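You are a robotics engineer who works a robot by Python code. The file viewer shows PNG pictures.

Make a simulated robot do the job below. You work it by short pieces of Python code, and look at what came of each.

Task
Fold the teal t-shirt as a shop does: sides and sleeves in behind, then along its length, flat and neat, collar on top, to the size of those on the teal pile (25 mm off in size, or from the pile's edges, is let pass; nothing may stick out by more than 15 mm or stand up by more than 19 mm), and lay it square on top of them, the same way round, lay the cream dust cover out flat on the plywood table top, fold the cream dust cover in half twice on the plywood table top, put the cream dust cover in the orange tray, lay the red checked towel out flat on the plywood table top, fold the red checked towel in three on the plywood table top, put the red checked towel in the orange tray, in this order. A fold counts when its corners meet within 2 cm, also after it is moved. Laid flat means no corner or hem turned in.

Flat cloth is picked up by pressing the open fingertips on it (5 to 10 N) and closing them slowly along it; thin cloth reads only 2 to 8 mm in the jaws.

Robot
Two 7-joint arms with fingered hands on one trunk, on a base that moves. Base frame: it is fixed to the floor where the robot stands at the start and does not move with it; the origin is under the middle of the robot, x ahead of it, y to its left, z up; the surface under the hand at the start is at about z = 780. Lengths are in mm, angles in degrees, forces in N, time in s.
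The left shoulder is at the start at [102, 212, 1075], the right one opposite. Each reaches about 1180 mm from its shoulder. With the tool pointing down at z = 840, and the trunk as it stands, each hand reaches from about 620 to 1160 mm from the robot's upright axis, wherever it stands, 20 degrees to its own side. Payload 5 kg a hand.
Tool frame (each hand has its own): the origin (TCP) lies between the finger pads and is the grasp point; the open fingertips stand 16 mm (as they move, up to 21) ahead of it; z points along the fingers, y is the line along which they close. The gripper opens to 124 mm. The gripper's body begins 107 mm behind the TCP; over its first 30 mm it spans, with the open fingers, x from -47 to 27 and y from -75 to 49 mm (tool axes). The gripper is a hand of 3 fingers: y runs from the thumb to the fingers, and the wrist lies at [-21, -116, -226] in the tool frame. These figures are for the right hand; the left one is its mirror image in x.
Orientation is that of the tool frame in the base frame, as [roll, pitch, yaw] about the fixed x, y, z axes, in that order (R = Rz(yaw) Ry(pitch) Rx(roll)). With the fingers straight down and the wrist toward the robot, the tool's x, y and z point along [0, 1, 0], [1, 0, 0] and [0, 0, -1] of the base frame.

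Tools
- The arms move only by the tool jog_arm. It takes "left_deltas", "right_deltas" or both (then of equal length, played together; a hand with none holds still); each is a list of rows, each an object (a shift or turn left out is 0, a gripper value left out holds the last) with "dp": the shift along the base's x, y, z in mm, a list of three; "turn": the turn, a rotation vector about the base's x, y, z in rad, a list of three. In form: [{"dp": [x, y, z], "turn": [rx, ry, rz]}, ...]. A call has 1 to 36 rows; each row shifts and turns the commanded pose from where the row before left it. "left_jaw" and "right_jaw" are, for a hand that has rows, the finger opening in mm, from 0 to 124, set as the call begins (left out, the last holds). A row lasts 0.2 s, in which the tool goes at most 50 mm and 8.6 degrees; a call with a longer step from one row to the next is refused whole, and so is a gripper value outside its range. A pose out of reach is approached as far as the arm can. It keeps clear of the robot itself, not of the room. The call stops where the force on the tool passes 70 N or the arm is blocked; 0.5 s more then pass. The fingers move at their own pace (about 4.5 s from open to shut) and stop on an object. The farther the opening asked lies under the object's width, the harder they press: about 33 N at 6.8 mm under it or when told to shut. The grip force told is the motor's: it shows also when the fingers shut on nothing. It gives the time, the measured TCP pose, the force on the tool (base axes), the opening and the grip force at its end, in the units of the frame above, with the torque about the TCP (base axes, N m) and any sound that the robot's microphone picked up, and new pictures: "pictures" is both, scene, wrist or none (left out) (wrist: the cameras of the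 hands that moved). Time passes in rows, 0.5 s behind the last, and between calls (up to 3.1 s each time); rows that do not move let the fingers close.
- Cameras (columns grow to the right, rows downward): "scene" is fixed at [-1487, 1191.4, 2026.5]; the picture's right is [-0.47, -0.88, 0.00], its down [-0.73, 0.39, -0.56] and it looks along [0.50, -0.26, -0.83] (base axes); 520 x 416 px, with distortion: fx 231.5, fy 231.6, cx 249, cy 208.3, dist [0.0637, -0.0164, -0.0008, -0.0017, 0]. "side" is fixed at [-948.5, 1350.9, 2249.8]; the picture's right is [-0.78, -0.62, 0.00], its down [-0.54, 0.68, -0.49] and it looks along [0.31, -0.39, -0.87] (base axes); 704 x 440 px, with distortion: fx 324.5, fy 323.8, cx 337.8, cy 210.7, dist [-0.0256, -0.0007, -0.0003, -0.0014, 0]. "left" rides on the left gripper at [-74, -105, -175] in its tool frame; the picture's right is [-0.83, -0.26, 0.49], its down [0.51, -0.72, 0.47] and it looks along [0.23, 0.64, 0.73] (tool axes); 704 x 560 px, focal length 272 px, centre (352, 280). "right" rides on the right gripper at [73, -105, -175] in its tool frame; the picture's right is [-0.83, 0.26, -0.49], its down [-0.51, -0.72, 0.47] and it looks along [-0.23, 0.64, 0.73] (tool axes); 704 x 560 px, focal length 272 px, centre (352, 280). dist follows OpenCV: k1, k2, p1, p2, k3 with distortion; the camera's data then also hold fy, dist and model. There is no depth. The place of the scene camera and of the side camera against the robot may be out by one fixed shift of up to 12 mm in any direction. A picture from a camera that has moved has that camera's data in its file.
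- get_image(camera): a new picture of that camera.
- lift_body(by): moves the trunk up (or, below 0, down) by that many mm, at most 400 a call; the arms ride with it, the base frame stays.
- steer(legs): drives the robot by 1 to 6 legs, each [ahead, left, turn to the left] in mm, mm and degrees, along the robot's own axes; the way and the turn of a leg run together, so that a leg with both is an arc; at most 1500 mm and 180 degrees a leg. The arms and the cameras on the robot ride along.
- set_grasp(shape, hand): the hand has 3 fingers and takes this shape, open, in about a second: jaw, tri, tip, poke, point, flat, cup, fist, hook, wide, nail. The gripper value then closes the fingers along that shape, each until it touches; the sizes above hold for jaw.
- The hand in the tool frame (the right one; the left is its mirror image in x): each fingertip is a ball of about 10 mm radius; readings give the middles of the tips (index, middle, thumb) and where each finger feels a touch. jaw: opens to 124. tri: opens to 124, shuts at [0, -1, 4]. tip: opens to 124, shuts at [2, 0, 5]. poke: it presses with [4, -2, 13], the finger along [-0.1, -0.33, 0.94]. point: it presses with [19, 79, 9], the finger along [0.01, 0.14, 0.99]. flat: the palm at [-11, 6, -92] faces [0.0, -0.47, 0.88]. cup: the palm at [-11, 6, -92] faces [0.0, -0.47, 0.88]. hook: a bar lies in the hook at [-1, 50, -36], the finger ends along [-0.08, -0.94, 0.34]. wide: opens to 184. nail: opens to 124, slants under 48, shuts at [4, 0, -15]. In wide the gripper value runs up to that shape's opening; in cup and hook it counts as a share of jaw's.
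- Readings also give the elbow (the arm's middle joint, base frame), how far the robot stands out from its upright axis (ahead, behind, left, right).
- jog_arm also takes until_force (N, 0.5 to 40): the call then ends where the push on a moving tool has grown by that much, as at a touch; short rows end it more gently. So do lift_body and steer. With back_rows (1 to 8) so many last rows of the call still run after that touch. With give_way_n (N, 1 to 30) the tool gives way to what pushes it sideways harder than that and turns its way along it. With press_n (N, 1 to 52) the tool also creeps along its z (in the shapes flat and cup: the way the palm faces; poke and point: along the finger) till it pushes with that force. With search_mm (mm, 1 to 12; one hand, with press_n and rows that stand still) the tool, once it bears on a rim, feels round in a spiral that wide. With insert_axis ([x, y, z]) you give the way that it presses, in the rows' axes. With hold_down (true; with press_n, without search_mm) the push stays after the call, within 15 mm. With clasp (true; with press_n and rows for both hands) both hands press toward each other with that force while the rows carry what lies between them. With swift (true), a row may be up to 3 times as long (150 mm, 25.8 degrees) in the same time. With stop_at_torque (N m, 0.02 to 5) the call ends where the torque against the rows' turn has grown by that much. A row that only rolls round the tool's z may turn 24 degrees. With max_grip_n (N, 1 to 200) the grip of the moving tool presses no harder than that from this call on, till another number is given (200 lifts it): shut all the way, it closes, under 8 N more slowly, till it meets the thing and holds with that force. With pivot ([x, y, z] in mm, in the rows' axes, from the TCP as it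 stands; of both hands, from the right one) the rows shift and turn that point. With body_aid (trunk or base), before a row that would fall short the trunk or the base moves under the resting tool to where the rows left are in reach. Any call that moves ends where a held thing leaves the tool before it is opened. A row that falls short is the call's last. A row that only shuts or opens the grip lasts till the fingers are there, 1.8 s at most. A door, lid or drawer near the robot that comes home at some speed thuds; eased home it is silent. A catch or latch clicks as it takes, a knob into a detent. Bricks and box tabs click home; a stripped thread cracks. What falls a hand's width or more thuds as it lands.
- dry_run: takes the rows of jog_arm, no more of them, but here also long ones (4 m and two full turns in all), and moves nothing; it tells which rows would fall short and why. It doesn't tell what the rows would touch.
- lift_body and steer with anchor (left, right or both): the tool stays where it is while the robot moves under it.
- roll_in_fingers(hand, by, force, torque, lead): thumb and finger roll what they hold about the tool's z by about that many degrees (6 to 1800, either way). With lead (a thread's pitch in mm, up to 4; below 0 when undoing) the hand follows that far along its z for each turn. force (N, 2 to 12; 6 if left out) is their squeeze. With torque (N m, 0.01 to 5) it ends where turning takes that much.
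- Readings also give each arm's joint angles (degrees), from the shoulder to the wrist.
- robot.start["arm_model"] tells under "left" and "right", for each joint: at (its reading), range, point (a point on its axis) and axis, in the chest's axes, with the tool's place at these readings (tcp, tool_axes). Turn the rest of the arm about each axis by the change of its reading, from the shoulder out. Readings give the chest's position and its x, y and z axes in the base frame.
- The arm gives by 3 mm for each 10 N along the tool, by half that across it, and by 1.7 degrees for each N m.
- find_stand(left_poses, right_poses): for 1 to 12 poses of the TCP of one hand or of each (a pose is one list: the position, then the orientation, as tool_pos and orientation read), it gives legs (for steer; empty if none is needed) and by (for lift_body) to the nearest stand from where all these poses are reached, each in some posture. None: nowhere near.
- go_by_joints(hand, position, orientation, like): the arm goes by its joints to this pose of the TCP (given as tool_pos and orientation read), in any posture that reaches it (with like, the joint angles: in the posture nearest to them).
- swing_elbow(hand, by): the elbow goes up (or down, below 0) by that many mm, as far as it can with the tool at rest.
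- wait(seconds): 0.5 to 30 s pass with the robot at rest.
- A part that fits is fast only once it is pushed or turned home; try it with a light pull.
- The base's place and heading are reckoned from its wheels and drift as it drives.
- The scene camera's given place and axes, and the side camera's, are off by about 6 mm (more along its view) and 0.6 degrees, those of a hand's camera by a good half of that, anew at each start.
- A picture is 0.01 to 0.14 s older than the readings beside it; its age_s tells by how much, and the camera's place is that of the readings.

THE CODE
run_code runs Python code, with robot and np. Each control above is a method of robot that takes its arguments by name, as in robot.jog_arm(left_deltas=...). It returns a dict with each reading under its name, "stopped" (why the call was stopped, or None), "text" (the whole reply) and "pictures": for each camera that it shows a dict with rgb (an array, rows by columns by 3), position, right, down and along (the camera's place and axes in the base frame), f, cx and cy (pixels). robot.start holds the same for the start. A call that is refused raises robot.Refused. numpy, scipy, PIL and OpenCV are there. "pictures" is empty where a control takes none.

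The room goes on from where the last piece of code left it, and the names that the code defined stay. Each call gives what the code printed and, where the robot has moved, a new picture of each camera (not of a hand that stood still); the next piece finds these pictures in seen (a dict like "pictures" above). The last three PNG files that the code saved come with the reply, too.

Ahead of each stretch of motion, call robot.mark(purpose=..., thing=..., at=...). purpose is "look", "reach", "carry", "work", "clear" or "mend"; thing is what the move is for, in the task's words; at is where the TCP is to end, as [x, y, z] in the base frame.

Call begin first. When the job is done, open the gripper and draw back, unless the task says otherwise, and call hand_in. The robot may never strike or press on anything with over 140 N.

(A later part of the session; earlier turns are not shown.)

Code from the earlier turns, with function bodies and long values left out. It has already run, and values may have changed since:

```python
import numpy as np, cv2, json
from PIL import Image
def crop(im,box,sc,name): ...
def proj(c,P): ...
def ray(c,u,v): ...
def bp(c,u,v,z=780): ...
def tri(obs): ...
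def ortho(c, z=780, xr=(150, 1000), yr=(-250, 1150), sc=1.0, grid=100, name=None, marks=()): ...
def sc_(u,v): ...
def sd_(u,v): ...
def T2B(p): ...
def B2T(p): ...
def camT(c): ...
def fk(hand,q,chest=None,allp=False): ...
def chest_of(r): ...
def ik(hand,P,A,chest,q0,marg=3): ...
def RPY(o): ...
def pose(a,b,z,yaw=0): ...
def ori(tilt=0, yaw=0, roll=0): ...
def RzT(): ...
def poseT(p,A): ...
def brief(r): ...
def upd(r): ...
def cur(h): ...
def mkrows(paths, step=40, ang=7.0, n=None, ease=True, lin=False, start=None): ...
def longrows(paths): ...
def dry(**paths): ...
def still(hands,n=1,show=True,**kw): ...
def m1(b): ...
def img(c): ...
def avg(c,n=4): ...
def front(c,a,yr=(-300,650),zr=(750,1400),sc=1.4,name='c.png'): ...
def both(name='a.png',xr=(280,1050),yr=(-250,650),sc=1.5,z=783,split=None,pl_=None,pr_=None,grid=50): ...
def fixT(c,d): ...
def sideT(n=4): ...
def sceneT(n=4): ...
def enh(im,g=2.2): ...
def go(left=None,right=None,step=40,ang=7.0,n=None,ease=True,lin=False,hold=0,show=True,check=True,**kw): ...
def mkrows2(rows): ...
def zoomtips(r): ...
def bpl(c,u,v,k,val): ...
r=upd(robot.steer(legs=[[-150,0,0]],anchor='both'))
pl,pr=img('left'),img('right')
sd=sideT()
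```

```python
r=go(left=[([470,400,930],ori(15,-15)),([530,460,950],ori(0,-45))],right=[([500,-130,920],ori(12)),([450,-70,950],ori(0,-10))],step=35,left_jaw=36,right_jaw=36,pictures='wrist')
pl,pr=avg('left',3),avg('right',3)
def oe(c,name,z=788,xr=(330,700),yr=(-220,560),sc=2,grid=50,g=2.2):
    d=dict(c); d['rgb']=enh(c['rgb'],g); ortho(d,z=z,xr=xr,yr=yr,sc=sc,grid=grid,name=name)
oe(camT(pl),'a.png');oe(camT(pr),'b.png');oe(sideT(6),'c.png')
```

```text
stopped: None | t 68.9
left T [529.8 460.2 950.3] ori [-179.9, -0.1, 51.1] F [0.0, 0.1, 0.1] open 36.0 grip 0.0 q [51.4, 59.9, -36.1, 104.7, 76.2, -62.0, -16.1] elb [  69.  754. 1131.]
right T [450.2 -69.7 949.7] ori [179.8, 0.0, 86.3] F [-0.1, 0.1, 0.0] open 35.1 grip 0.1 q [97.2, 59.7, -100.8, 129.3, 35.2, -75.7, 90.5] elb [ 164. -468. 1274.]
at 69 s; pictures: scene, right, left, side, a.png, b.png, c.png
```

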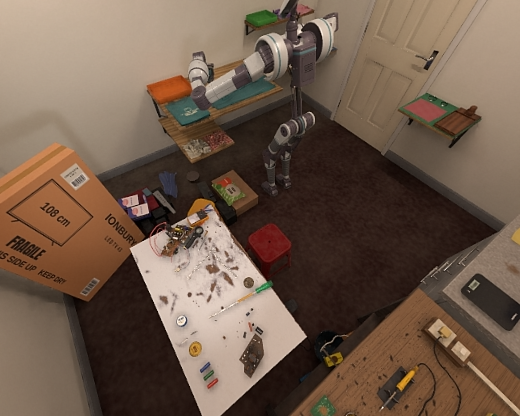

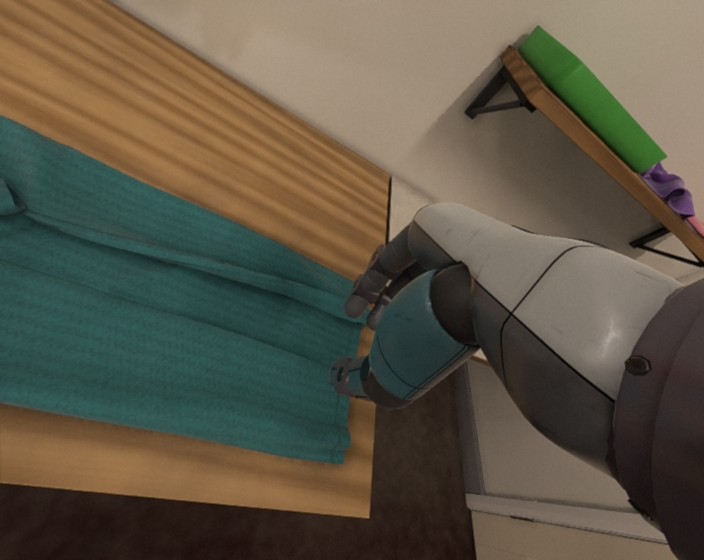

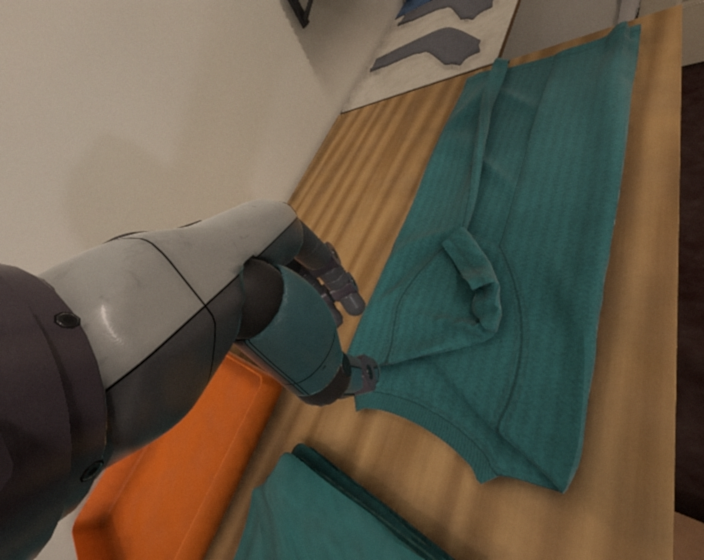

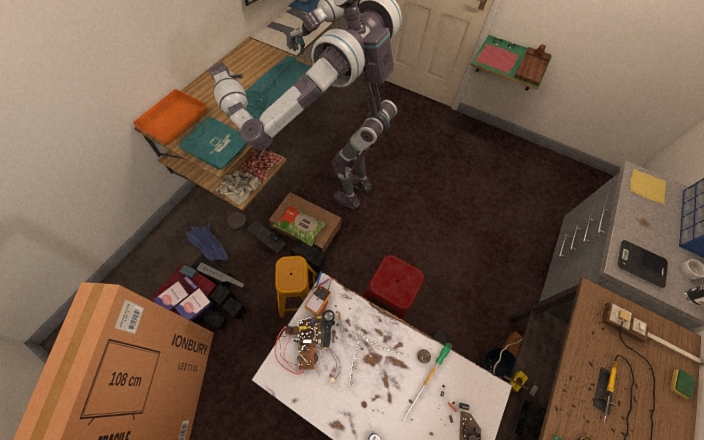

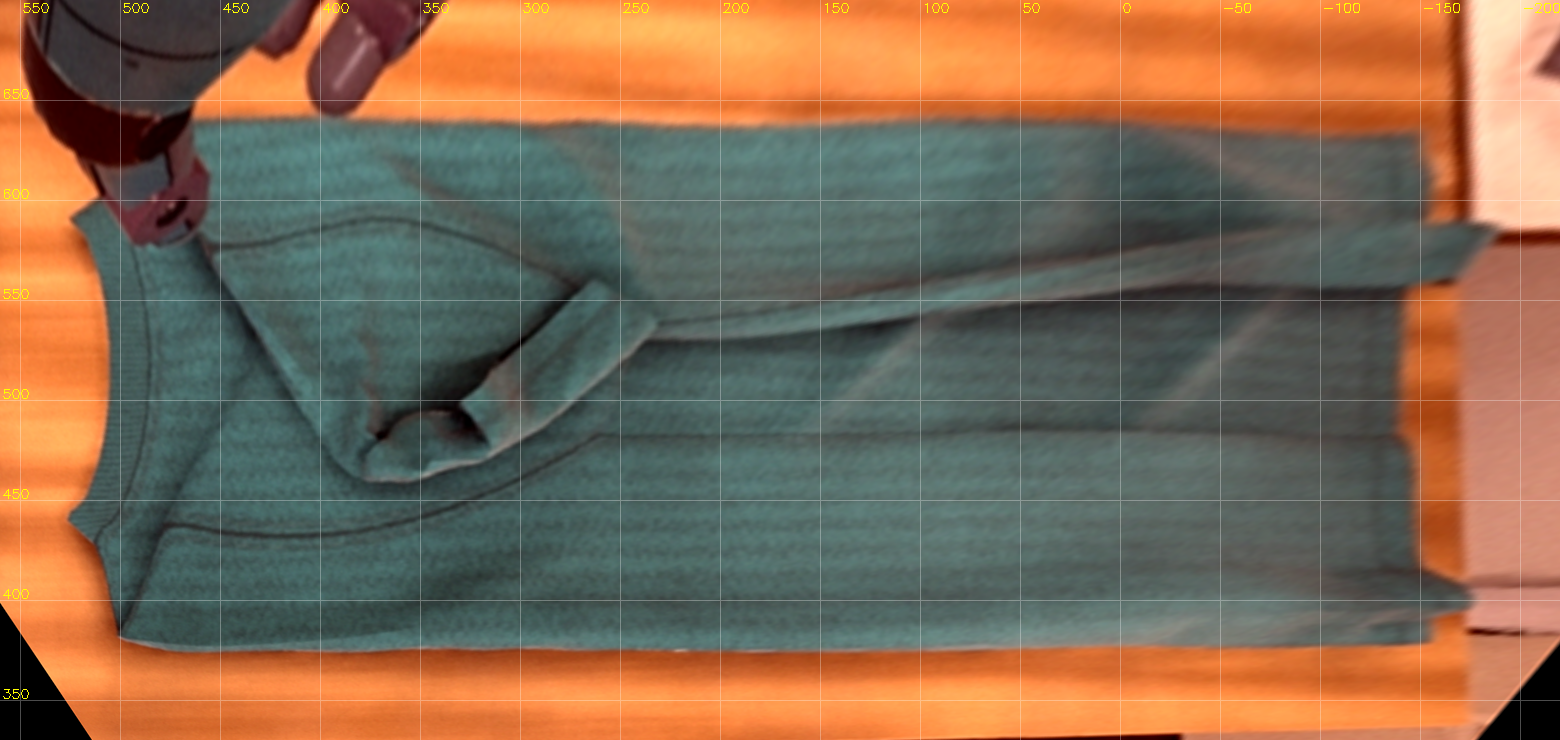

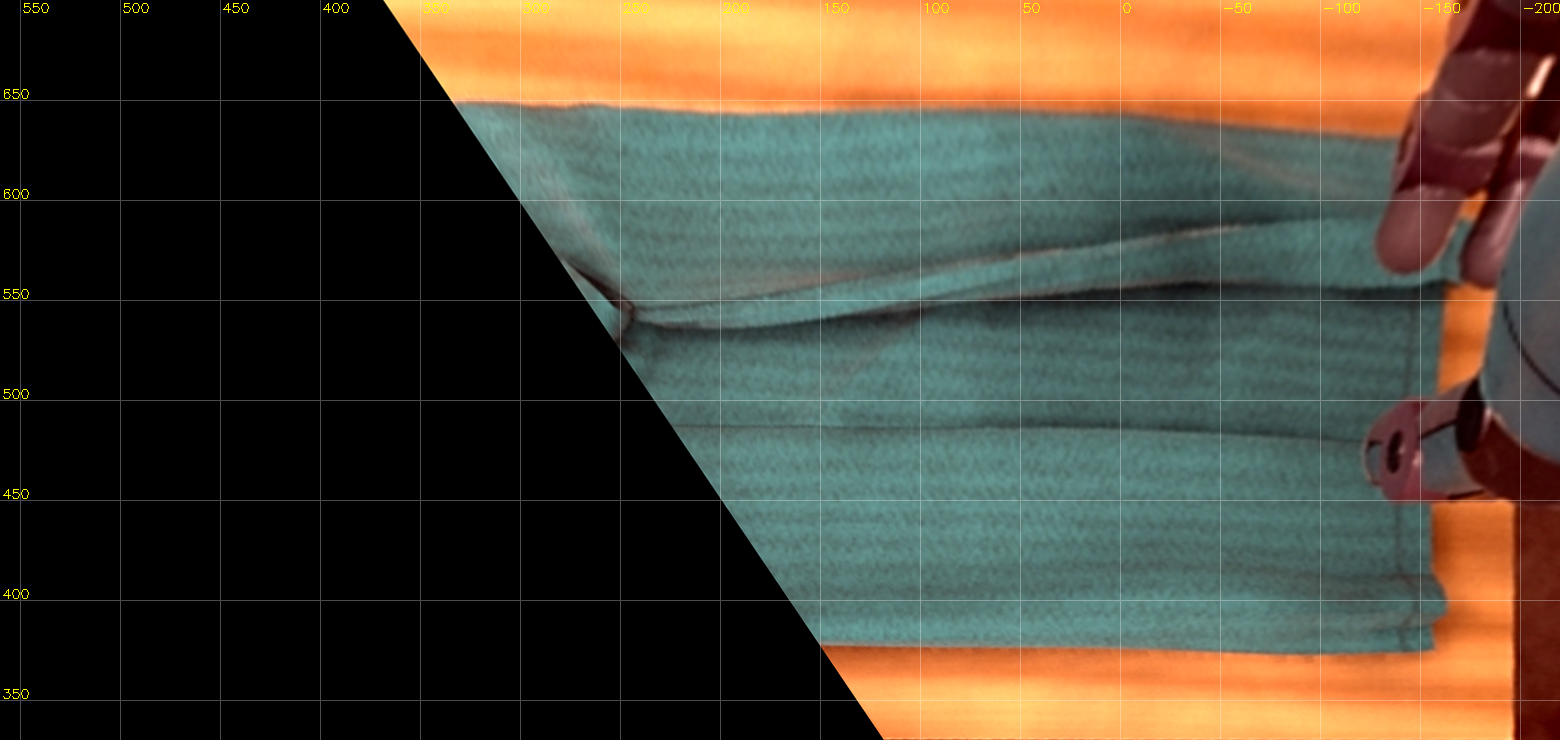

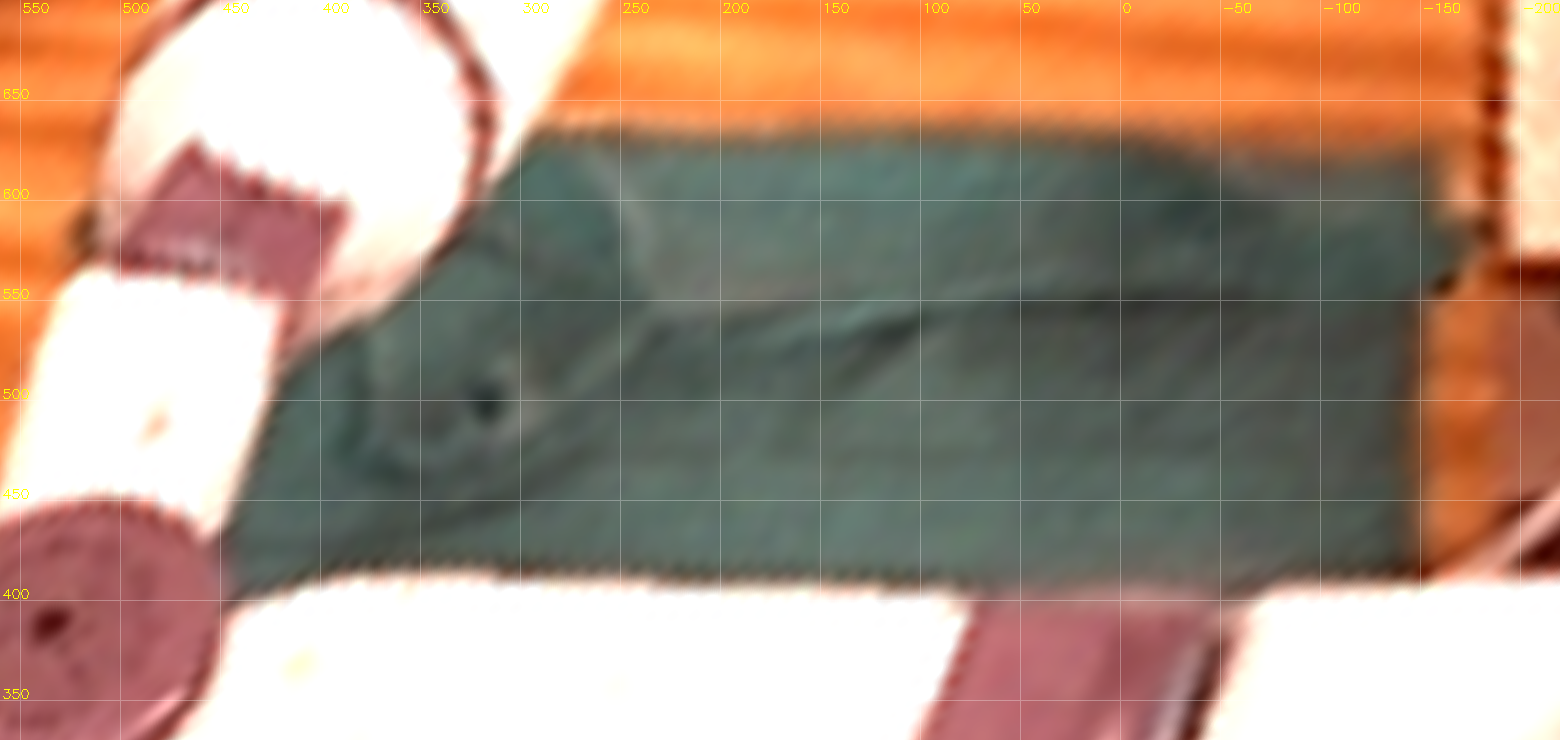

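```python
robot.mark(purpose='mend',thing='teal t-shirt',at=list(T2B([460,281,803])))
r=go(left=[([548,350,860],ori(-1,-58)),([548,331,808],ori(-1,-61))],right=[([590,-62,880],ori(0,-75)),([617,-62,809],ori(0,-90))],step=30,left_jaw=62,right_jaw=120,hold=4)
r=still(['left','right'],9,press_n=3,pictures='wrist')
print(r['left_wrist_torque'],r['right_wrist_torque'],r['left_fingertips'],r['right_fingertips'])
zoomtips(r)
```

```text
stopped: None | t 72.7
left T [548.  331.  807.9] ori [-179.3, 0.1, 35.4] F [0.0, 0.1, 0.2] open 60.6 grip 0.1 q [52.1, 43.5, -45.4, 93.1, 71.7, -59.9, -31.9] elb [ 128.  661. 1043.]
right T [616.6 -61.7 809.3] ori [-179.7, 0.2, 6.3] F [-0.1, 0.0, -0.1] open 117.3 grip 0.0 q [84.6, 27.0, -90.1, 76.5, 49.9, -104.7, 141.5] elb [ 305. -259. 1157.]
stopped: None | t 74.7
left T [548.1 331.1 800.7] ori [-179.3, 0.0, 35.4] F [0.5, 0.3, 2.0] open 60.6 grip 0.1 q [51.7, 43.2, -45.5, 92.5, 71.6, -59.3, -32.4] elb [ 127.  660. 1041.]
right T [616.  -61.9 799.5] ori [-179.7, 0.2, 6.3] F [-0.2, 0.0, 0.6] open 116.4 grip 0.0 q [83.9, 26.7, -90.1, 75.7, 49.4, -104.0, 141.5] elb [ 305. -256. 1152.]
[-0.06, 0.07, -0.05] [-0.02, -0.03, 0.04] [[-7.8, 40.7, 5.3], [16.6, 41.5, 5.1], [-0.4, -41.8, 2.7]] [[7.8, 69.9, 3.4], [-15.3, 70.5, 5.0], [0.5, -71.3, 3.8]]
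at 75 s; pictures: scene, right, left, side, zl.png, zr.png
```

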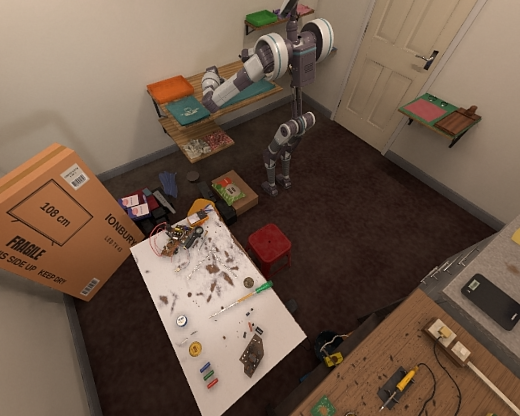

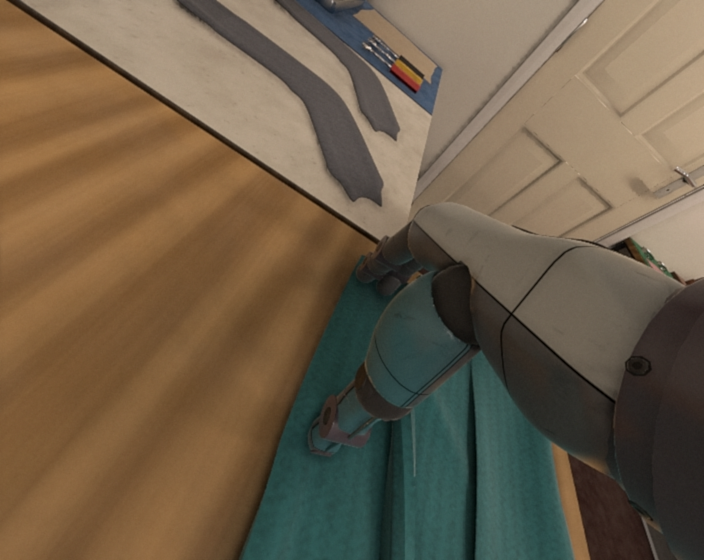

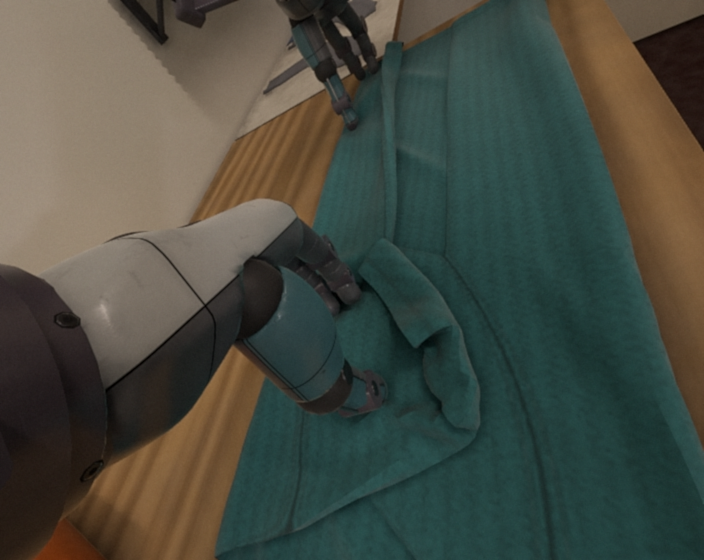

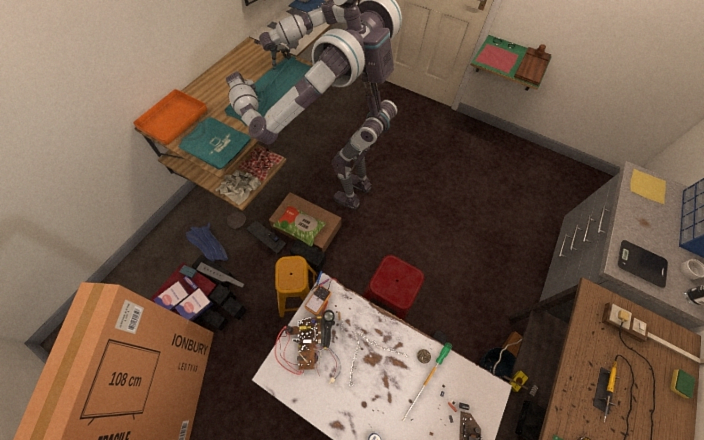

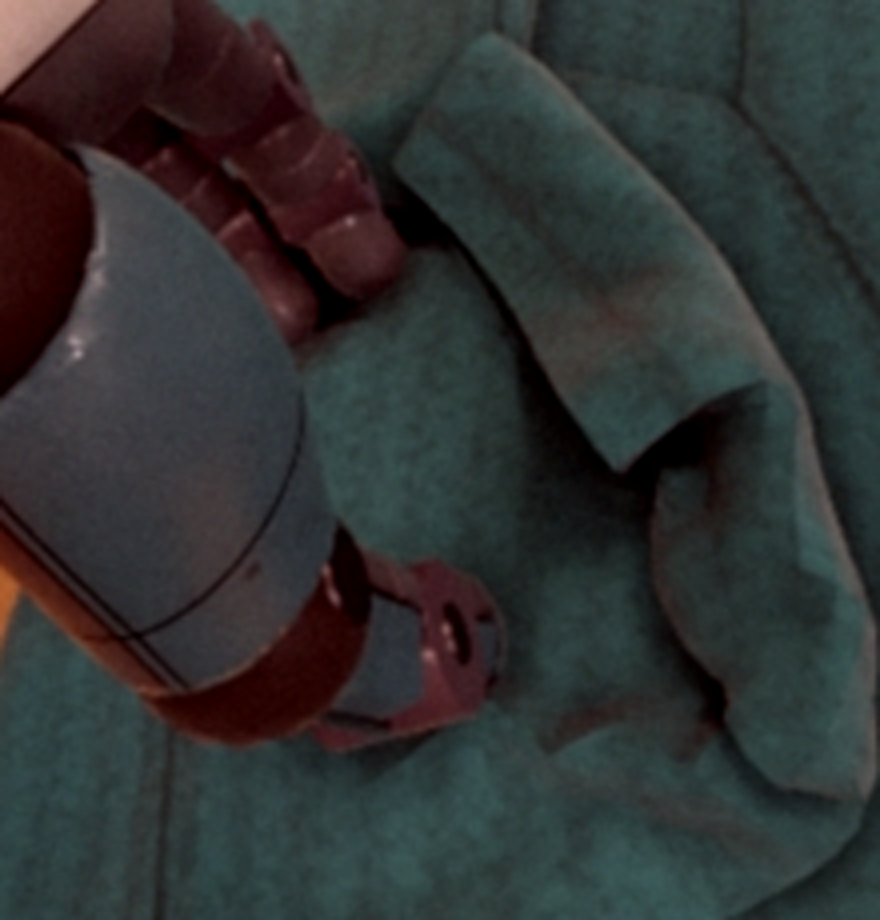

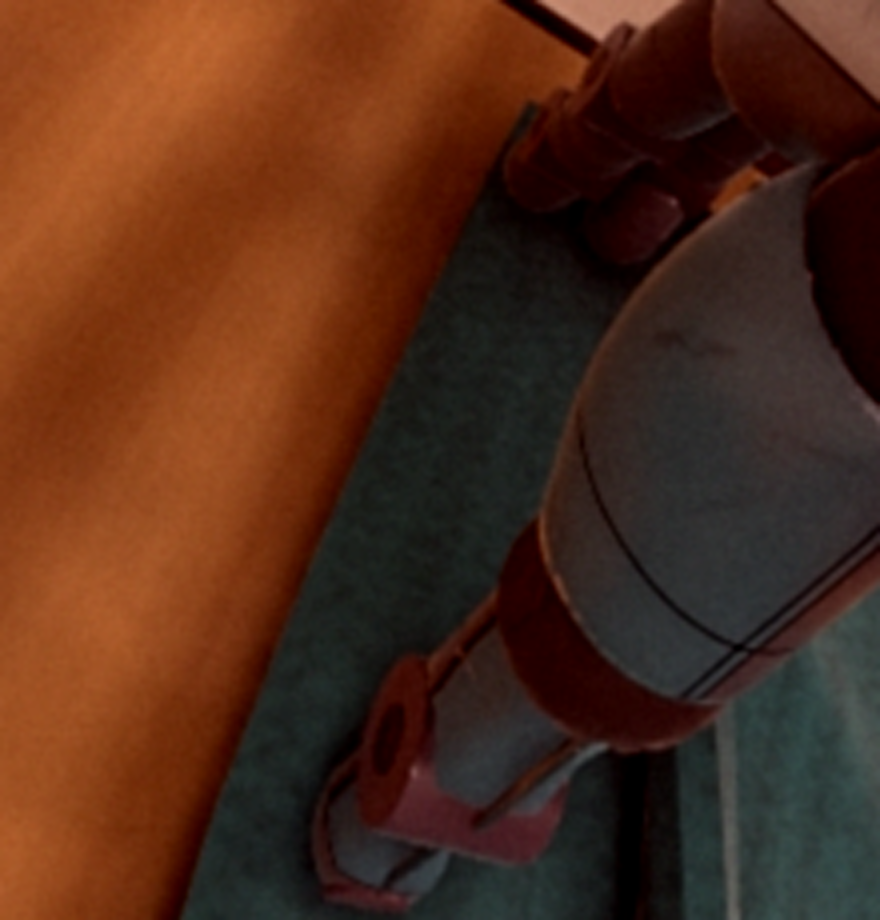

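```python
r=go(left=[([548,331,806],ori(-1,-61)),([504,307,806],ori(-1,-61))],right=[([616,-62,804],ori(0,-90)),([566,-56,804],ori(0,-90))],step=7,lin=True,ease=False,pictures='wrist')
zoomtips(r)
```

```text
stopped: None | t 79.3
left T [504.1 306.5 804.9] ori [-178.8, 0.2, 35.4] F [0.3, 0.3, 0.1] open 61.8 grip 0.1 q [48.8, 45.0, -46.0, 100.3, 67.5, -59.3, -25.6] elb [ 107.  670. 1038.]
right T [566.5 -55.7 803.9] ori [179.9, -0.2, 6.3] F [0.1, -0.2, -0.3] open 116.7 grip 0.1 q [82.6, 30.1, -90.2, 85.6, 49.3, -107.6, 147.3] elb [ 290. -282. 1148.]
at 80 s; pictures: scene, right, left, side, zl.png, zr.png
```

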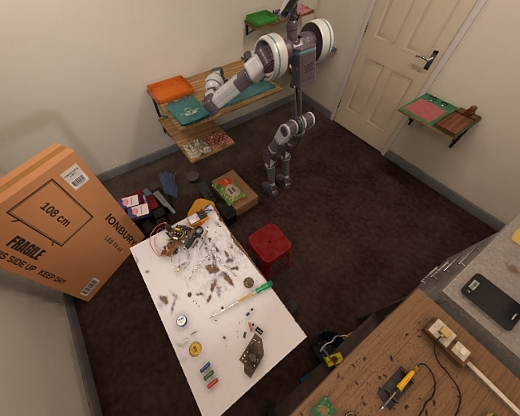

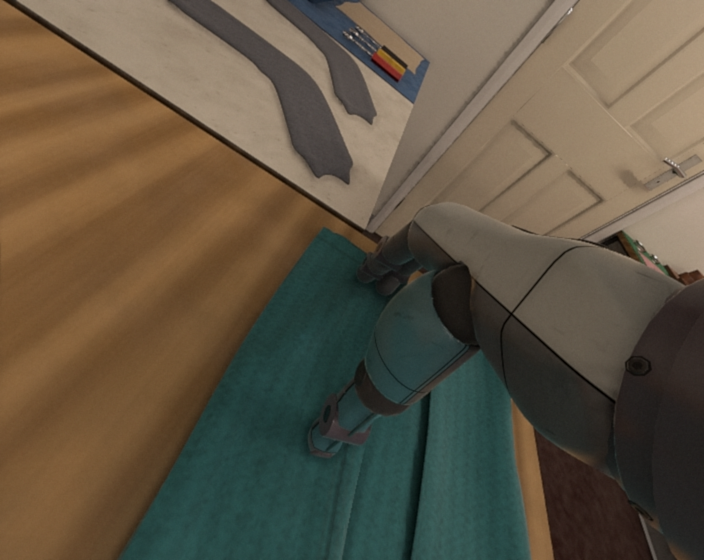

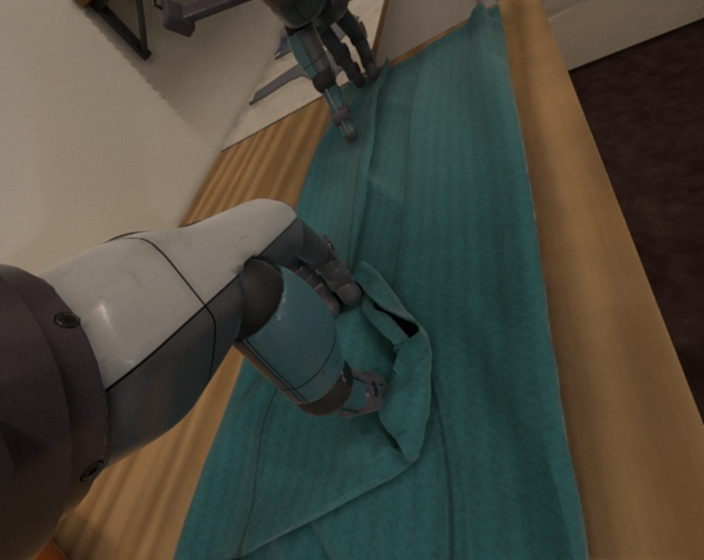

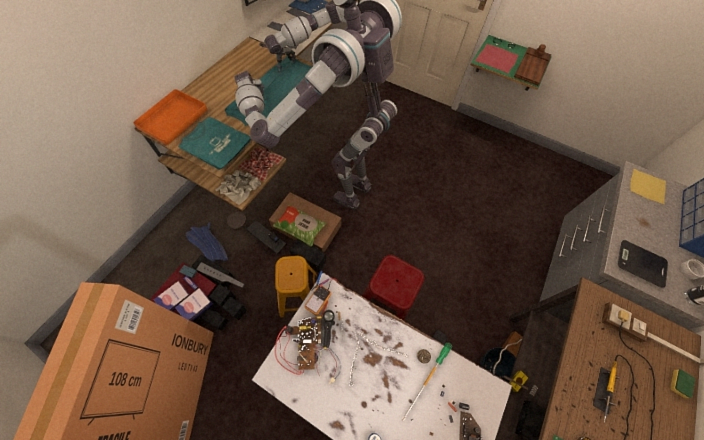

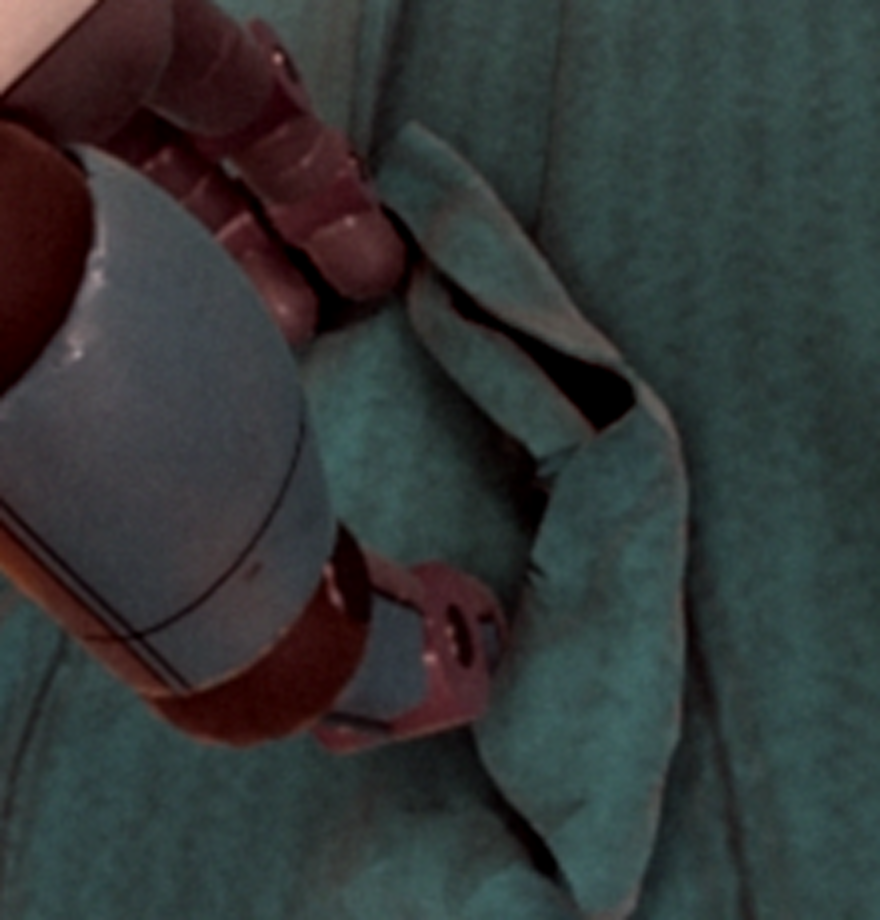

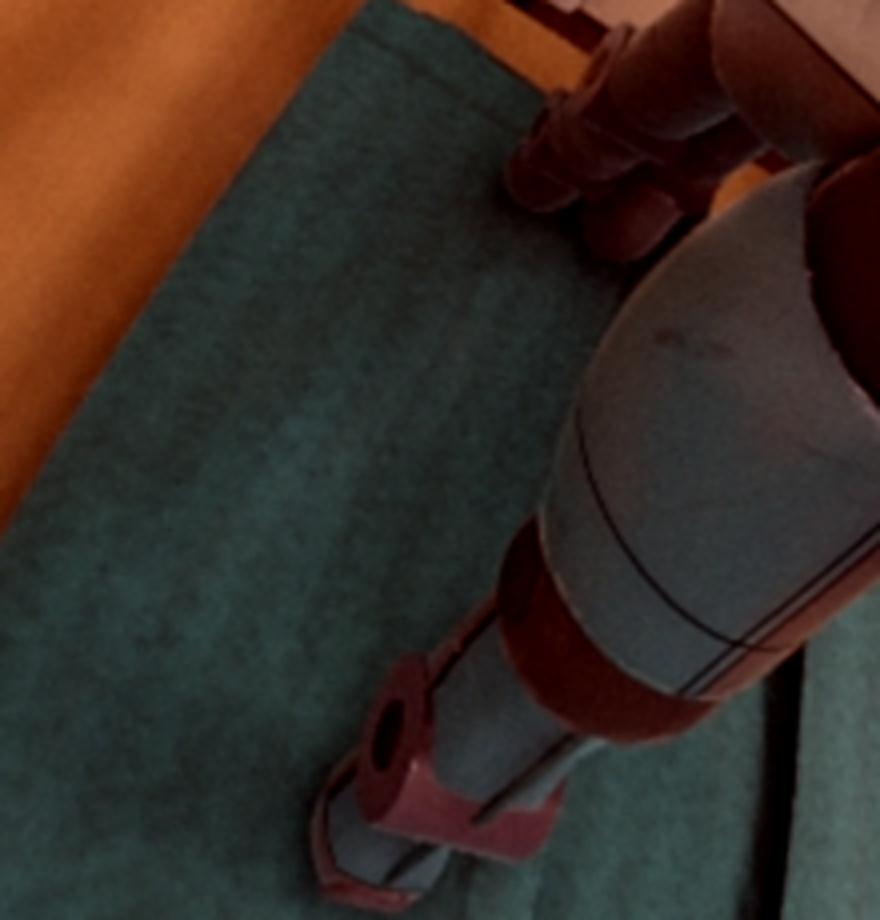

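```python
pl,pr=avg('left',3),avg('right',3)
oe(camT(pl),'a.png');oe(camT(pr),'b.png');oe(sideT(6),'c.png')
```

```text
at 80 s; pictures: a.png, b.png, c.png
```

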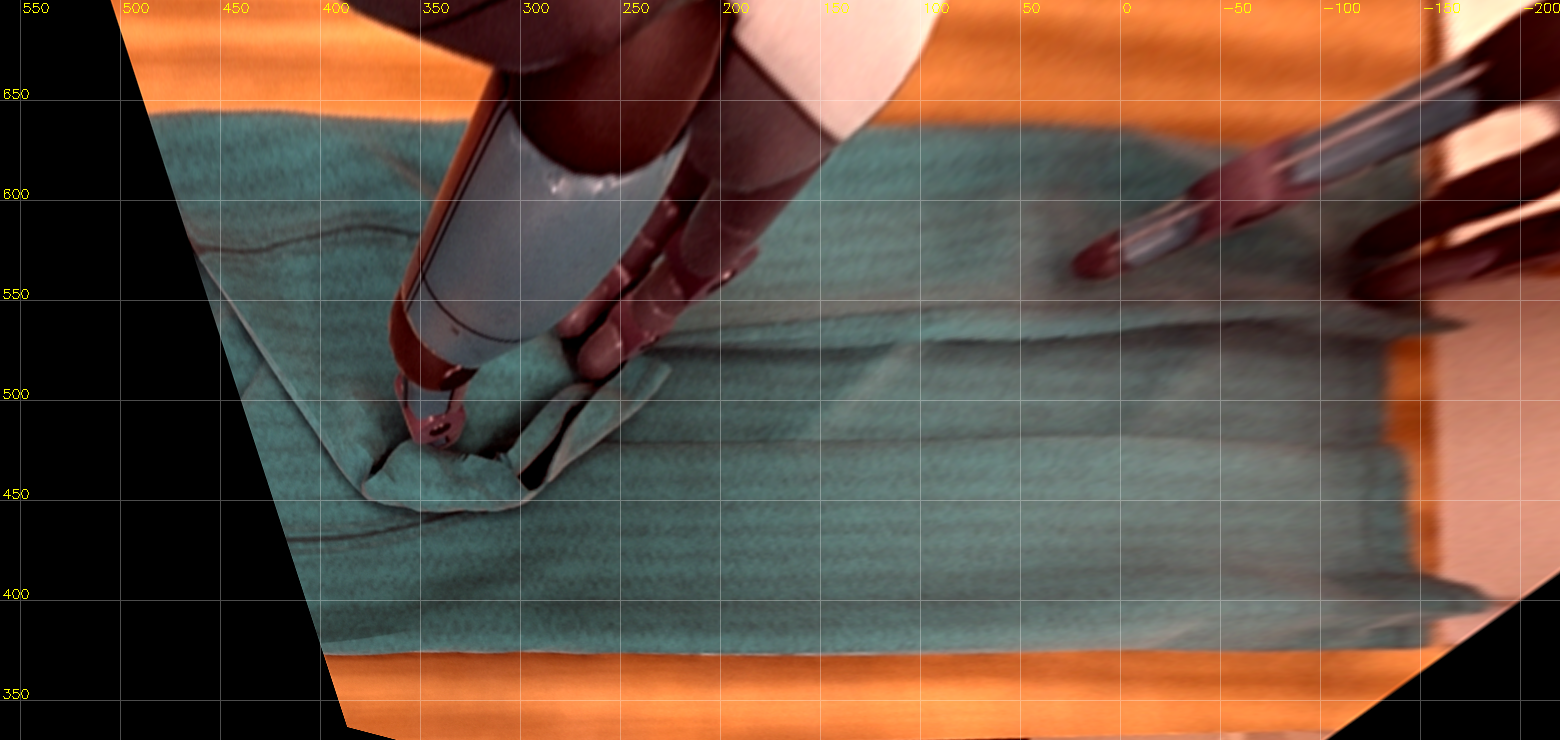

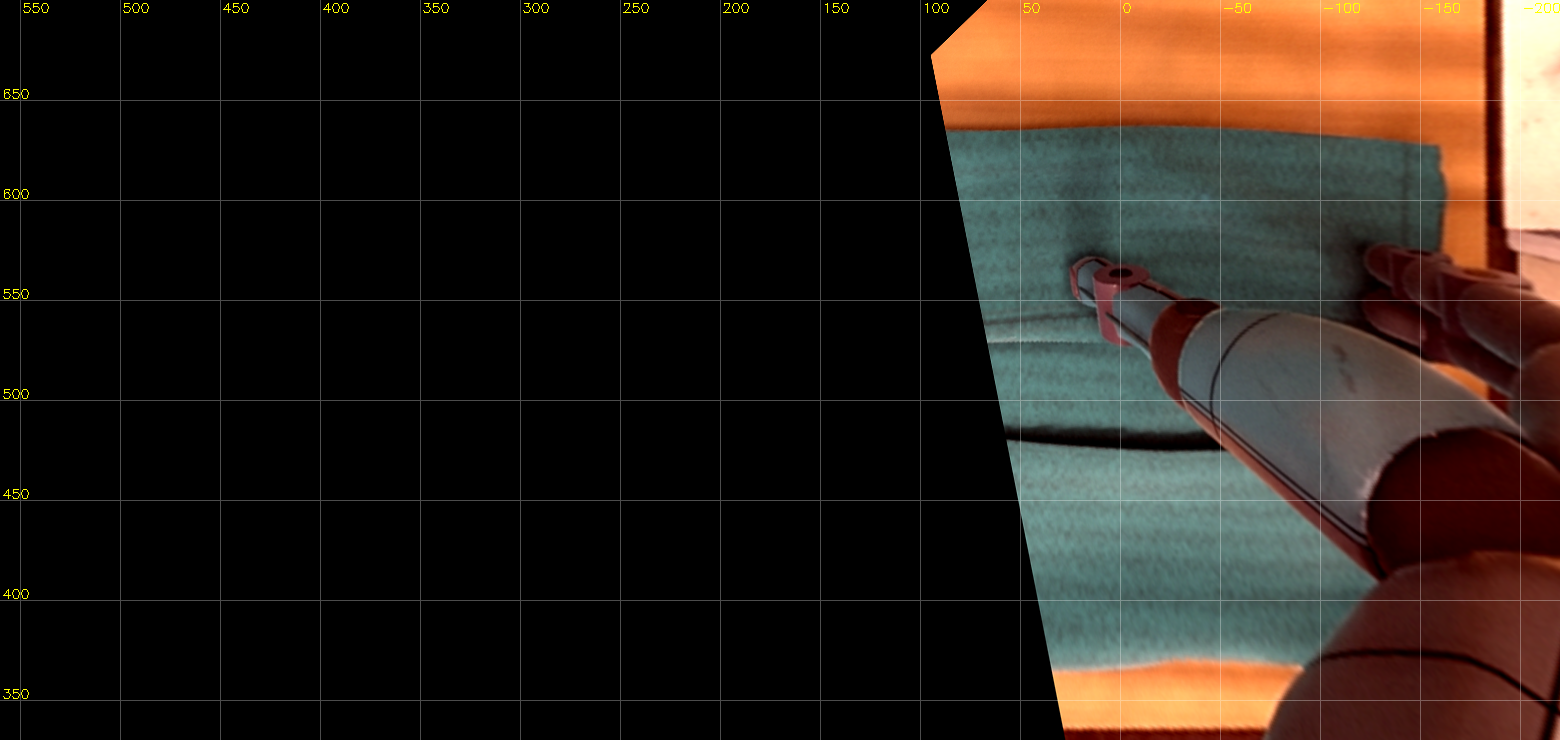

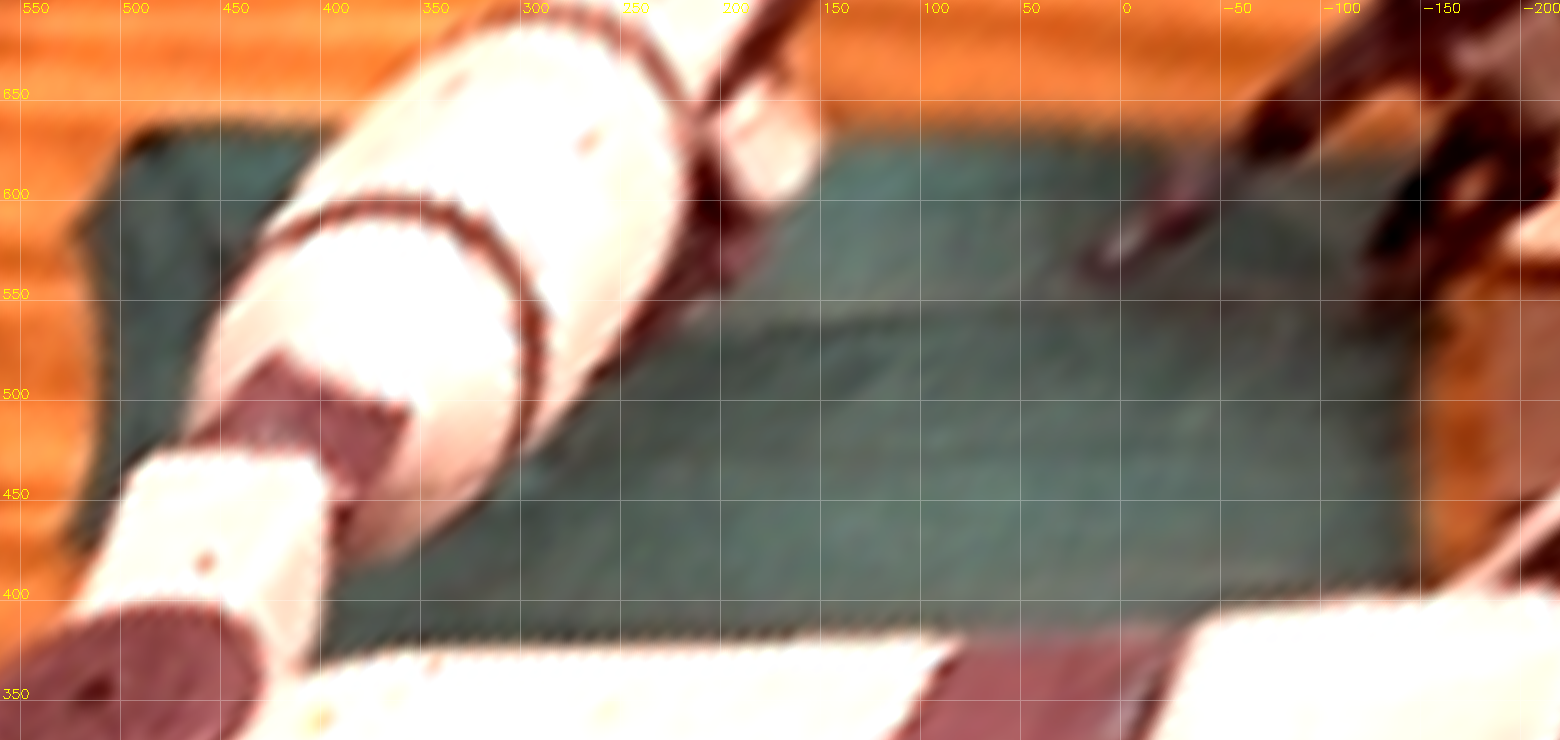

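```python
r=go(left=[([462,287,806],ori(-1,-61)),([432,278,806],ori(-1,-61))],right=[([535,-52,804],ori(0,-90)),([517,-50,804],ori(0,-90))],step=8,lin=True,ease=False,show=False)
r=go(left=[([425,278,830],ori(-1,-61)),([500,420,915],ori(-1,-55))],right=[([513,-50,830],ori(0,-90)),([470,40,920],ori(0,-75))],step=35,left_jaw=50,right_jaw=50,pictures='wrist')
pl,pr=avg('left',3),avg('right',3)
oe(camT(pl),'a.png');oe(camT(pr),'b.png')
```

```text
stopped: None | t 84.1
left T [500.9 420.  914.7] ori [-178.9, 0.3, 41.1] F [-0.1, -0.2, 0.7] open 49.8 grip 0.1 q [49.2, 57.3, -37.6, 105.9, 77.7, -63.2, -24.2] elb [  71.  742. 1109.]
right T [469.6  39.5 918.9] ori [179.9, 0.0, 21.4] F [0.2, -0.3, -0.2] open 49.8 grip 0.0 q [101.2, 28.1, -106.1, 108.8, 64.6, -108.5, 157.5] elb [ 331. -269. 1273.]
at 84 s; pictures: scene, right, left, side, a.png, b.png
```

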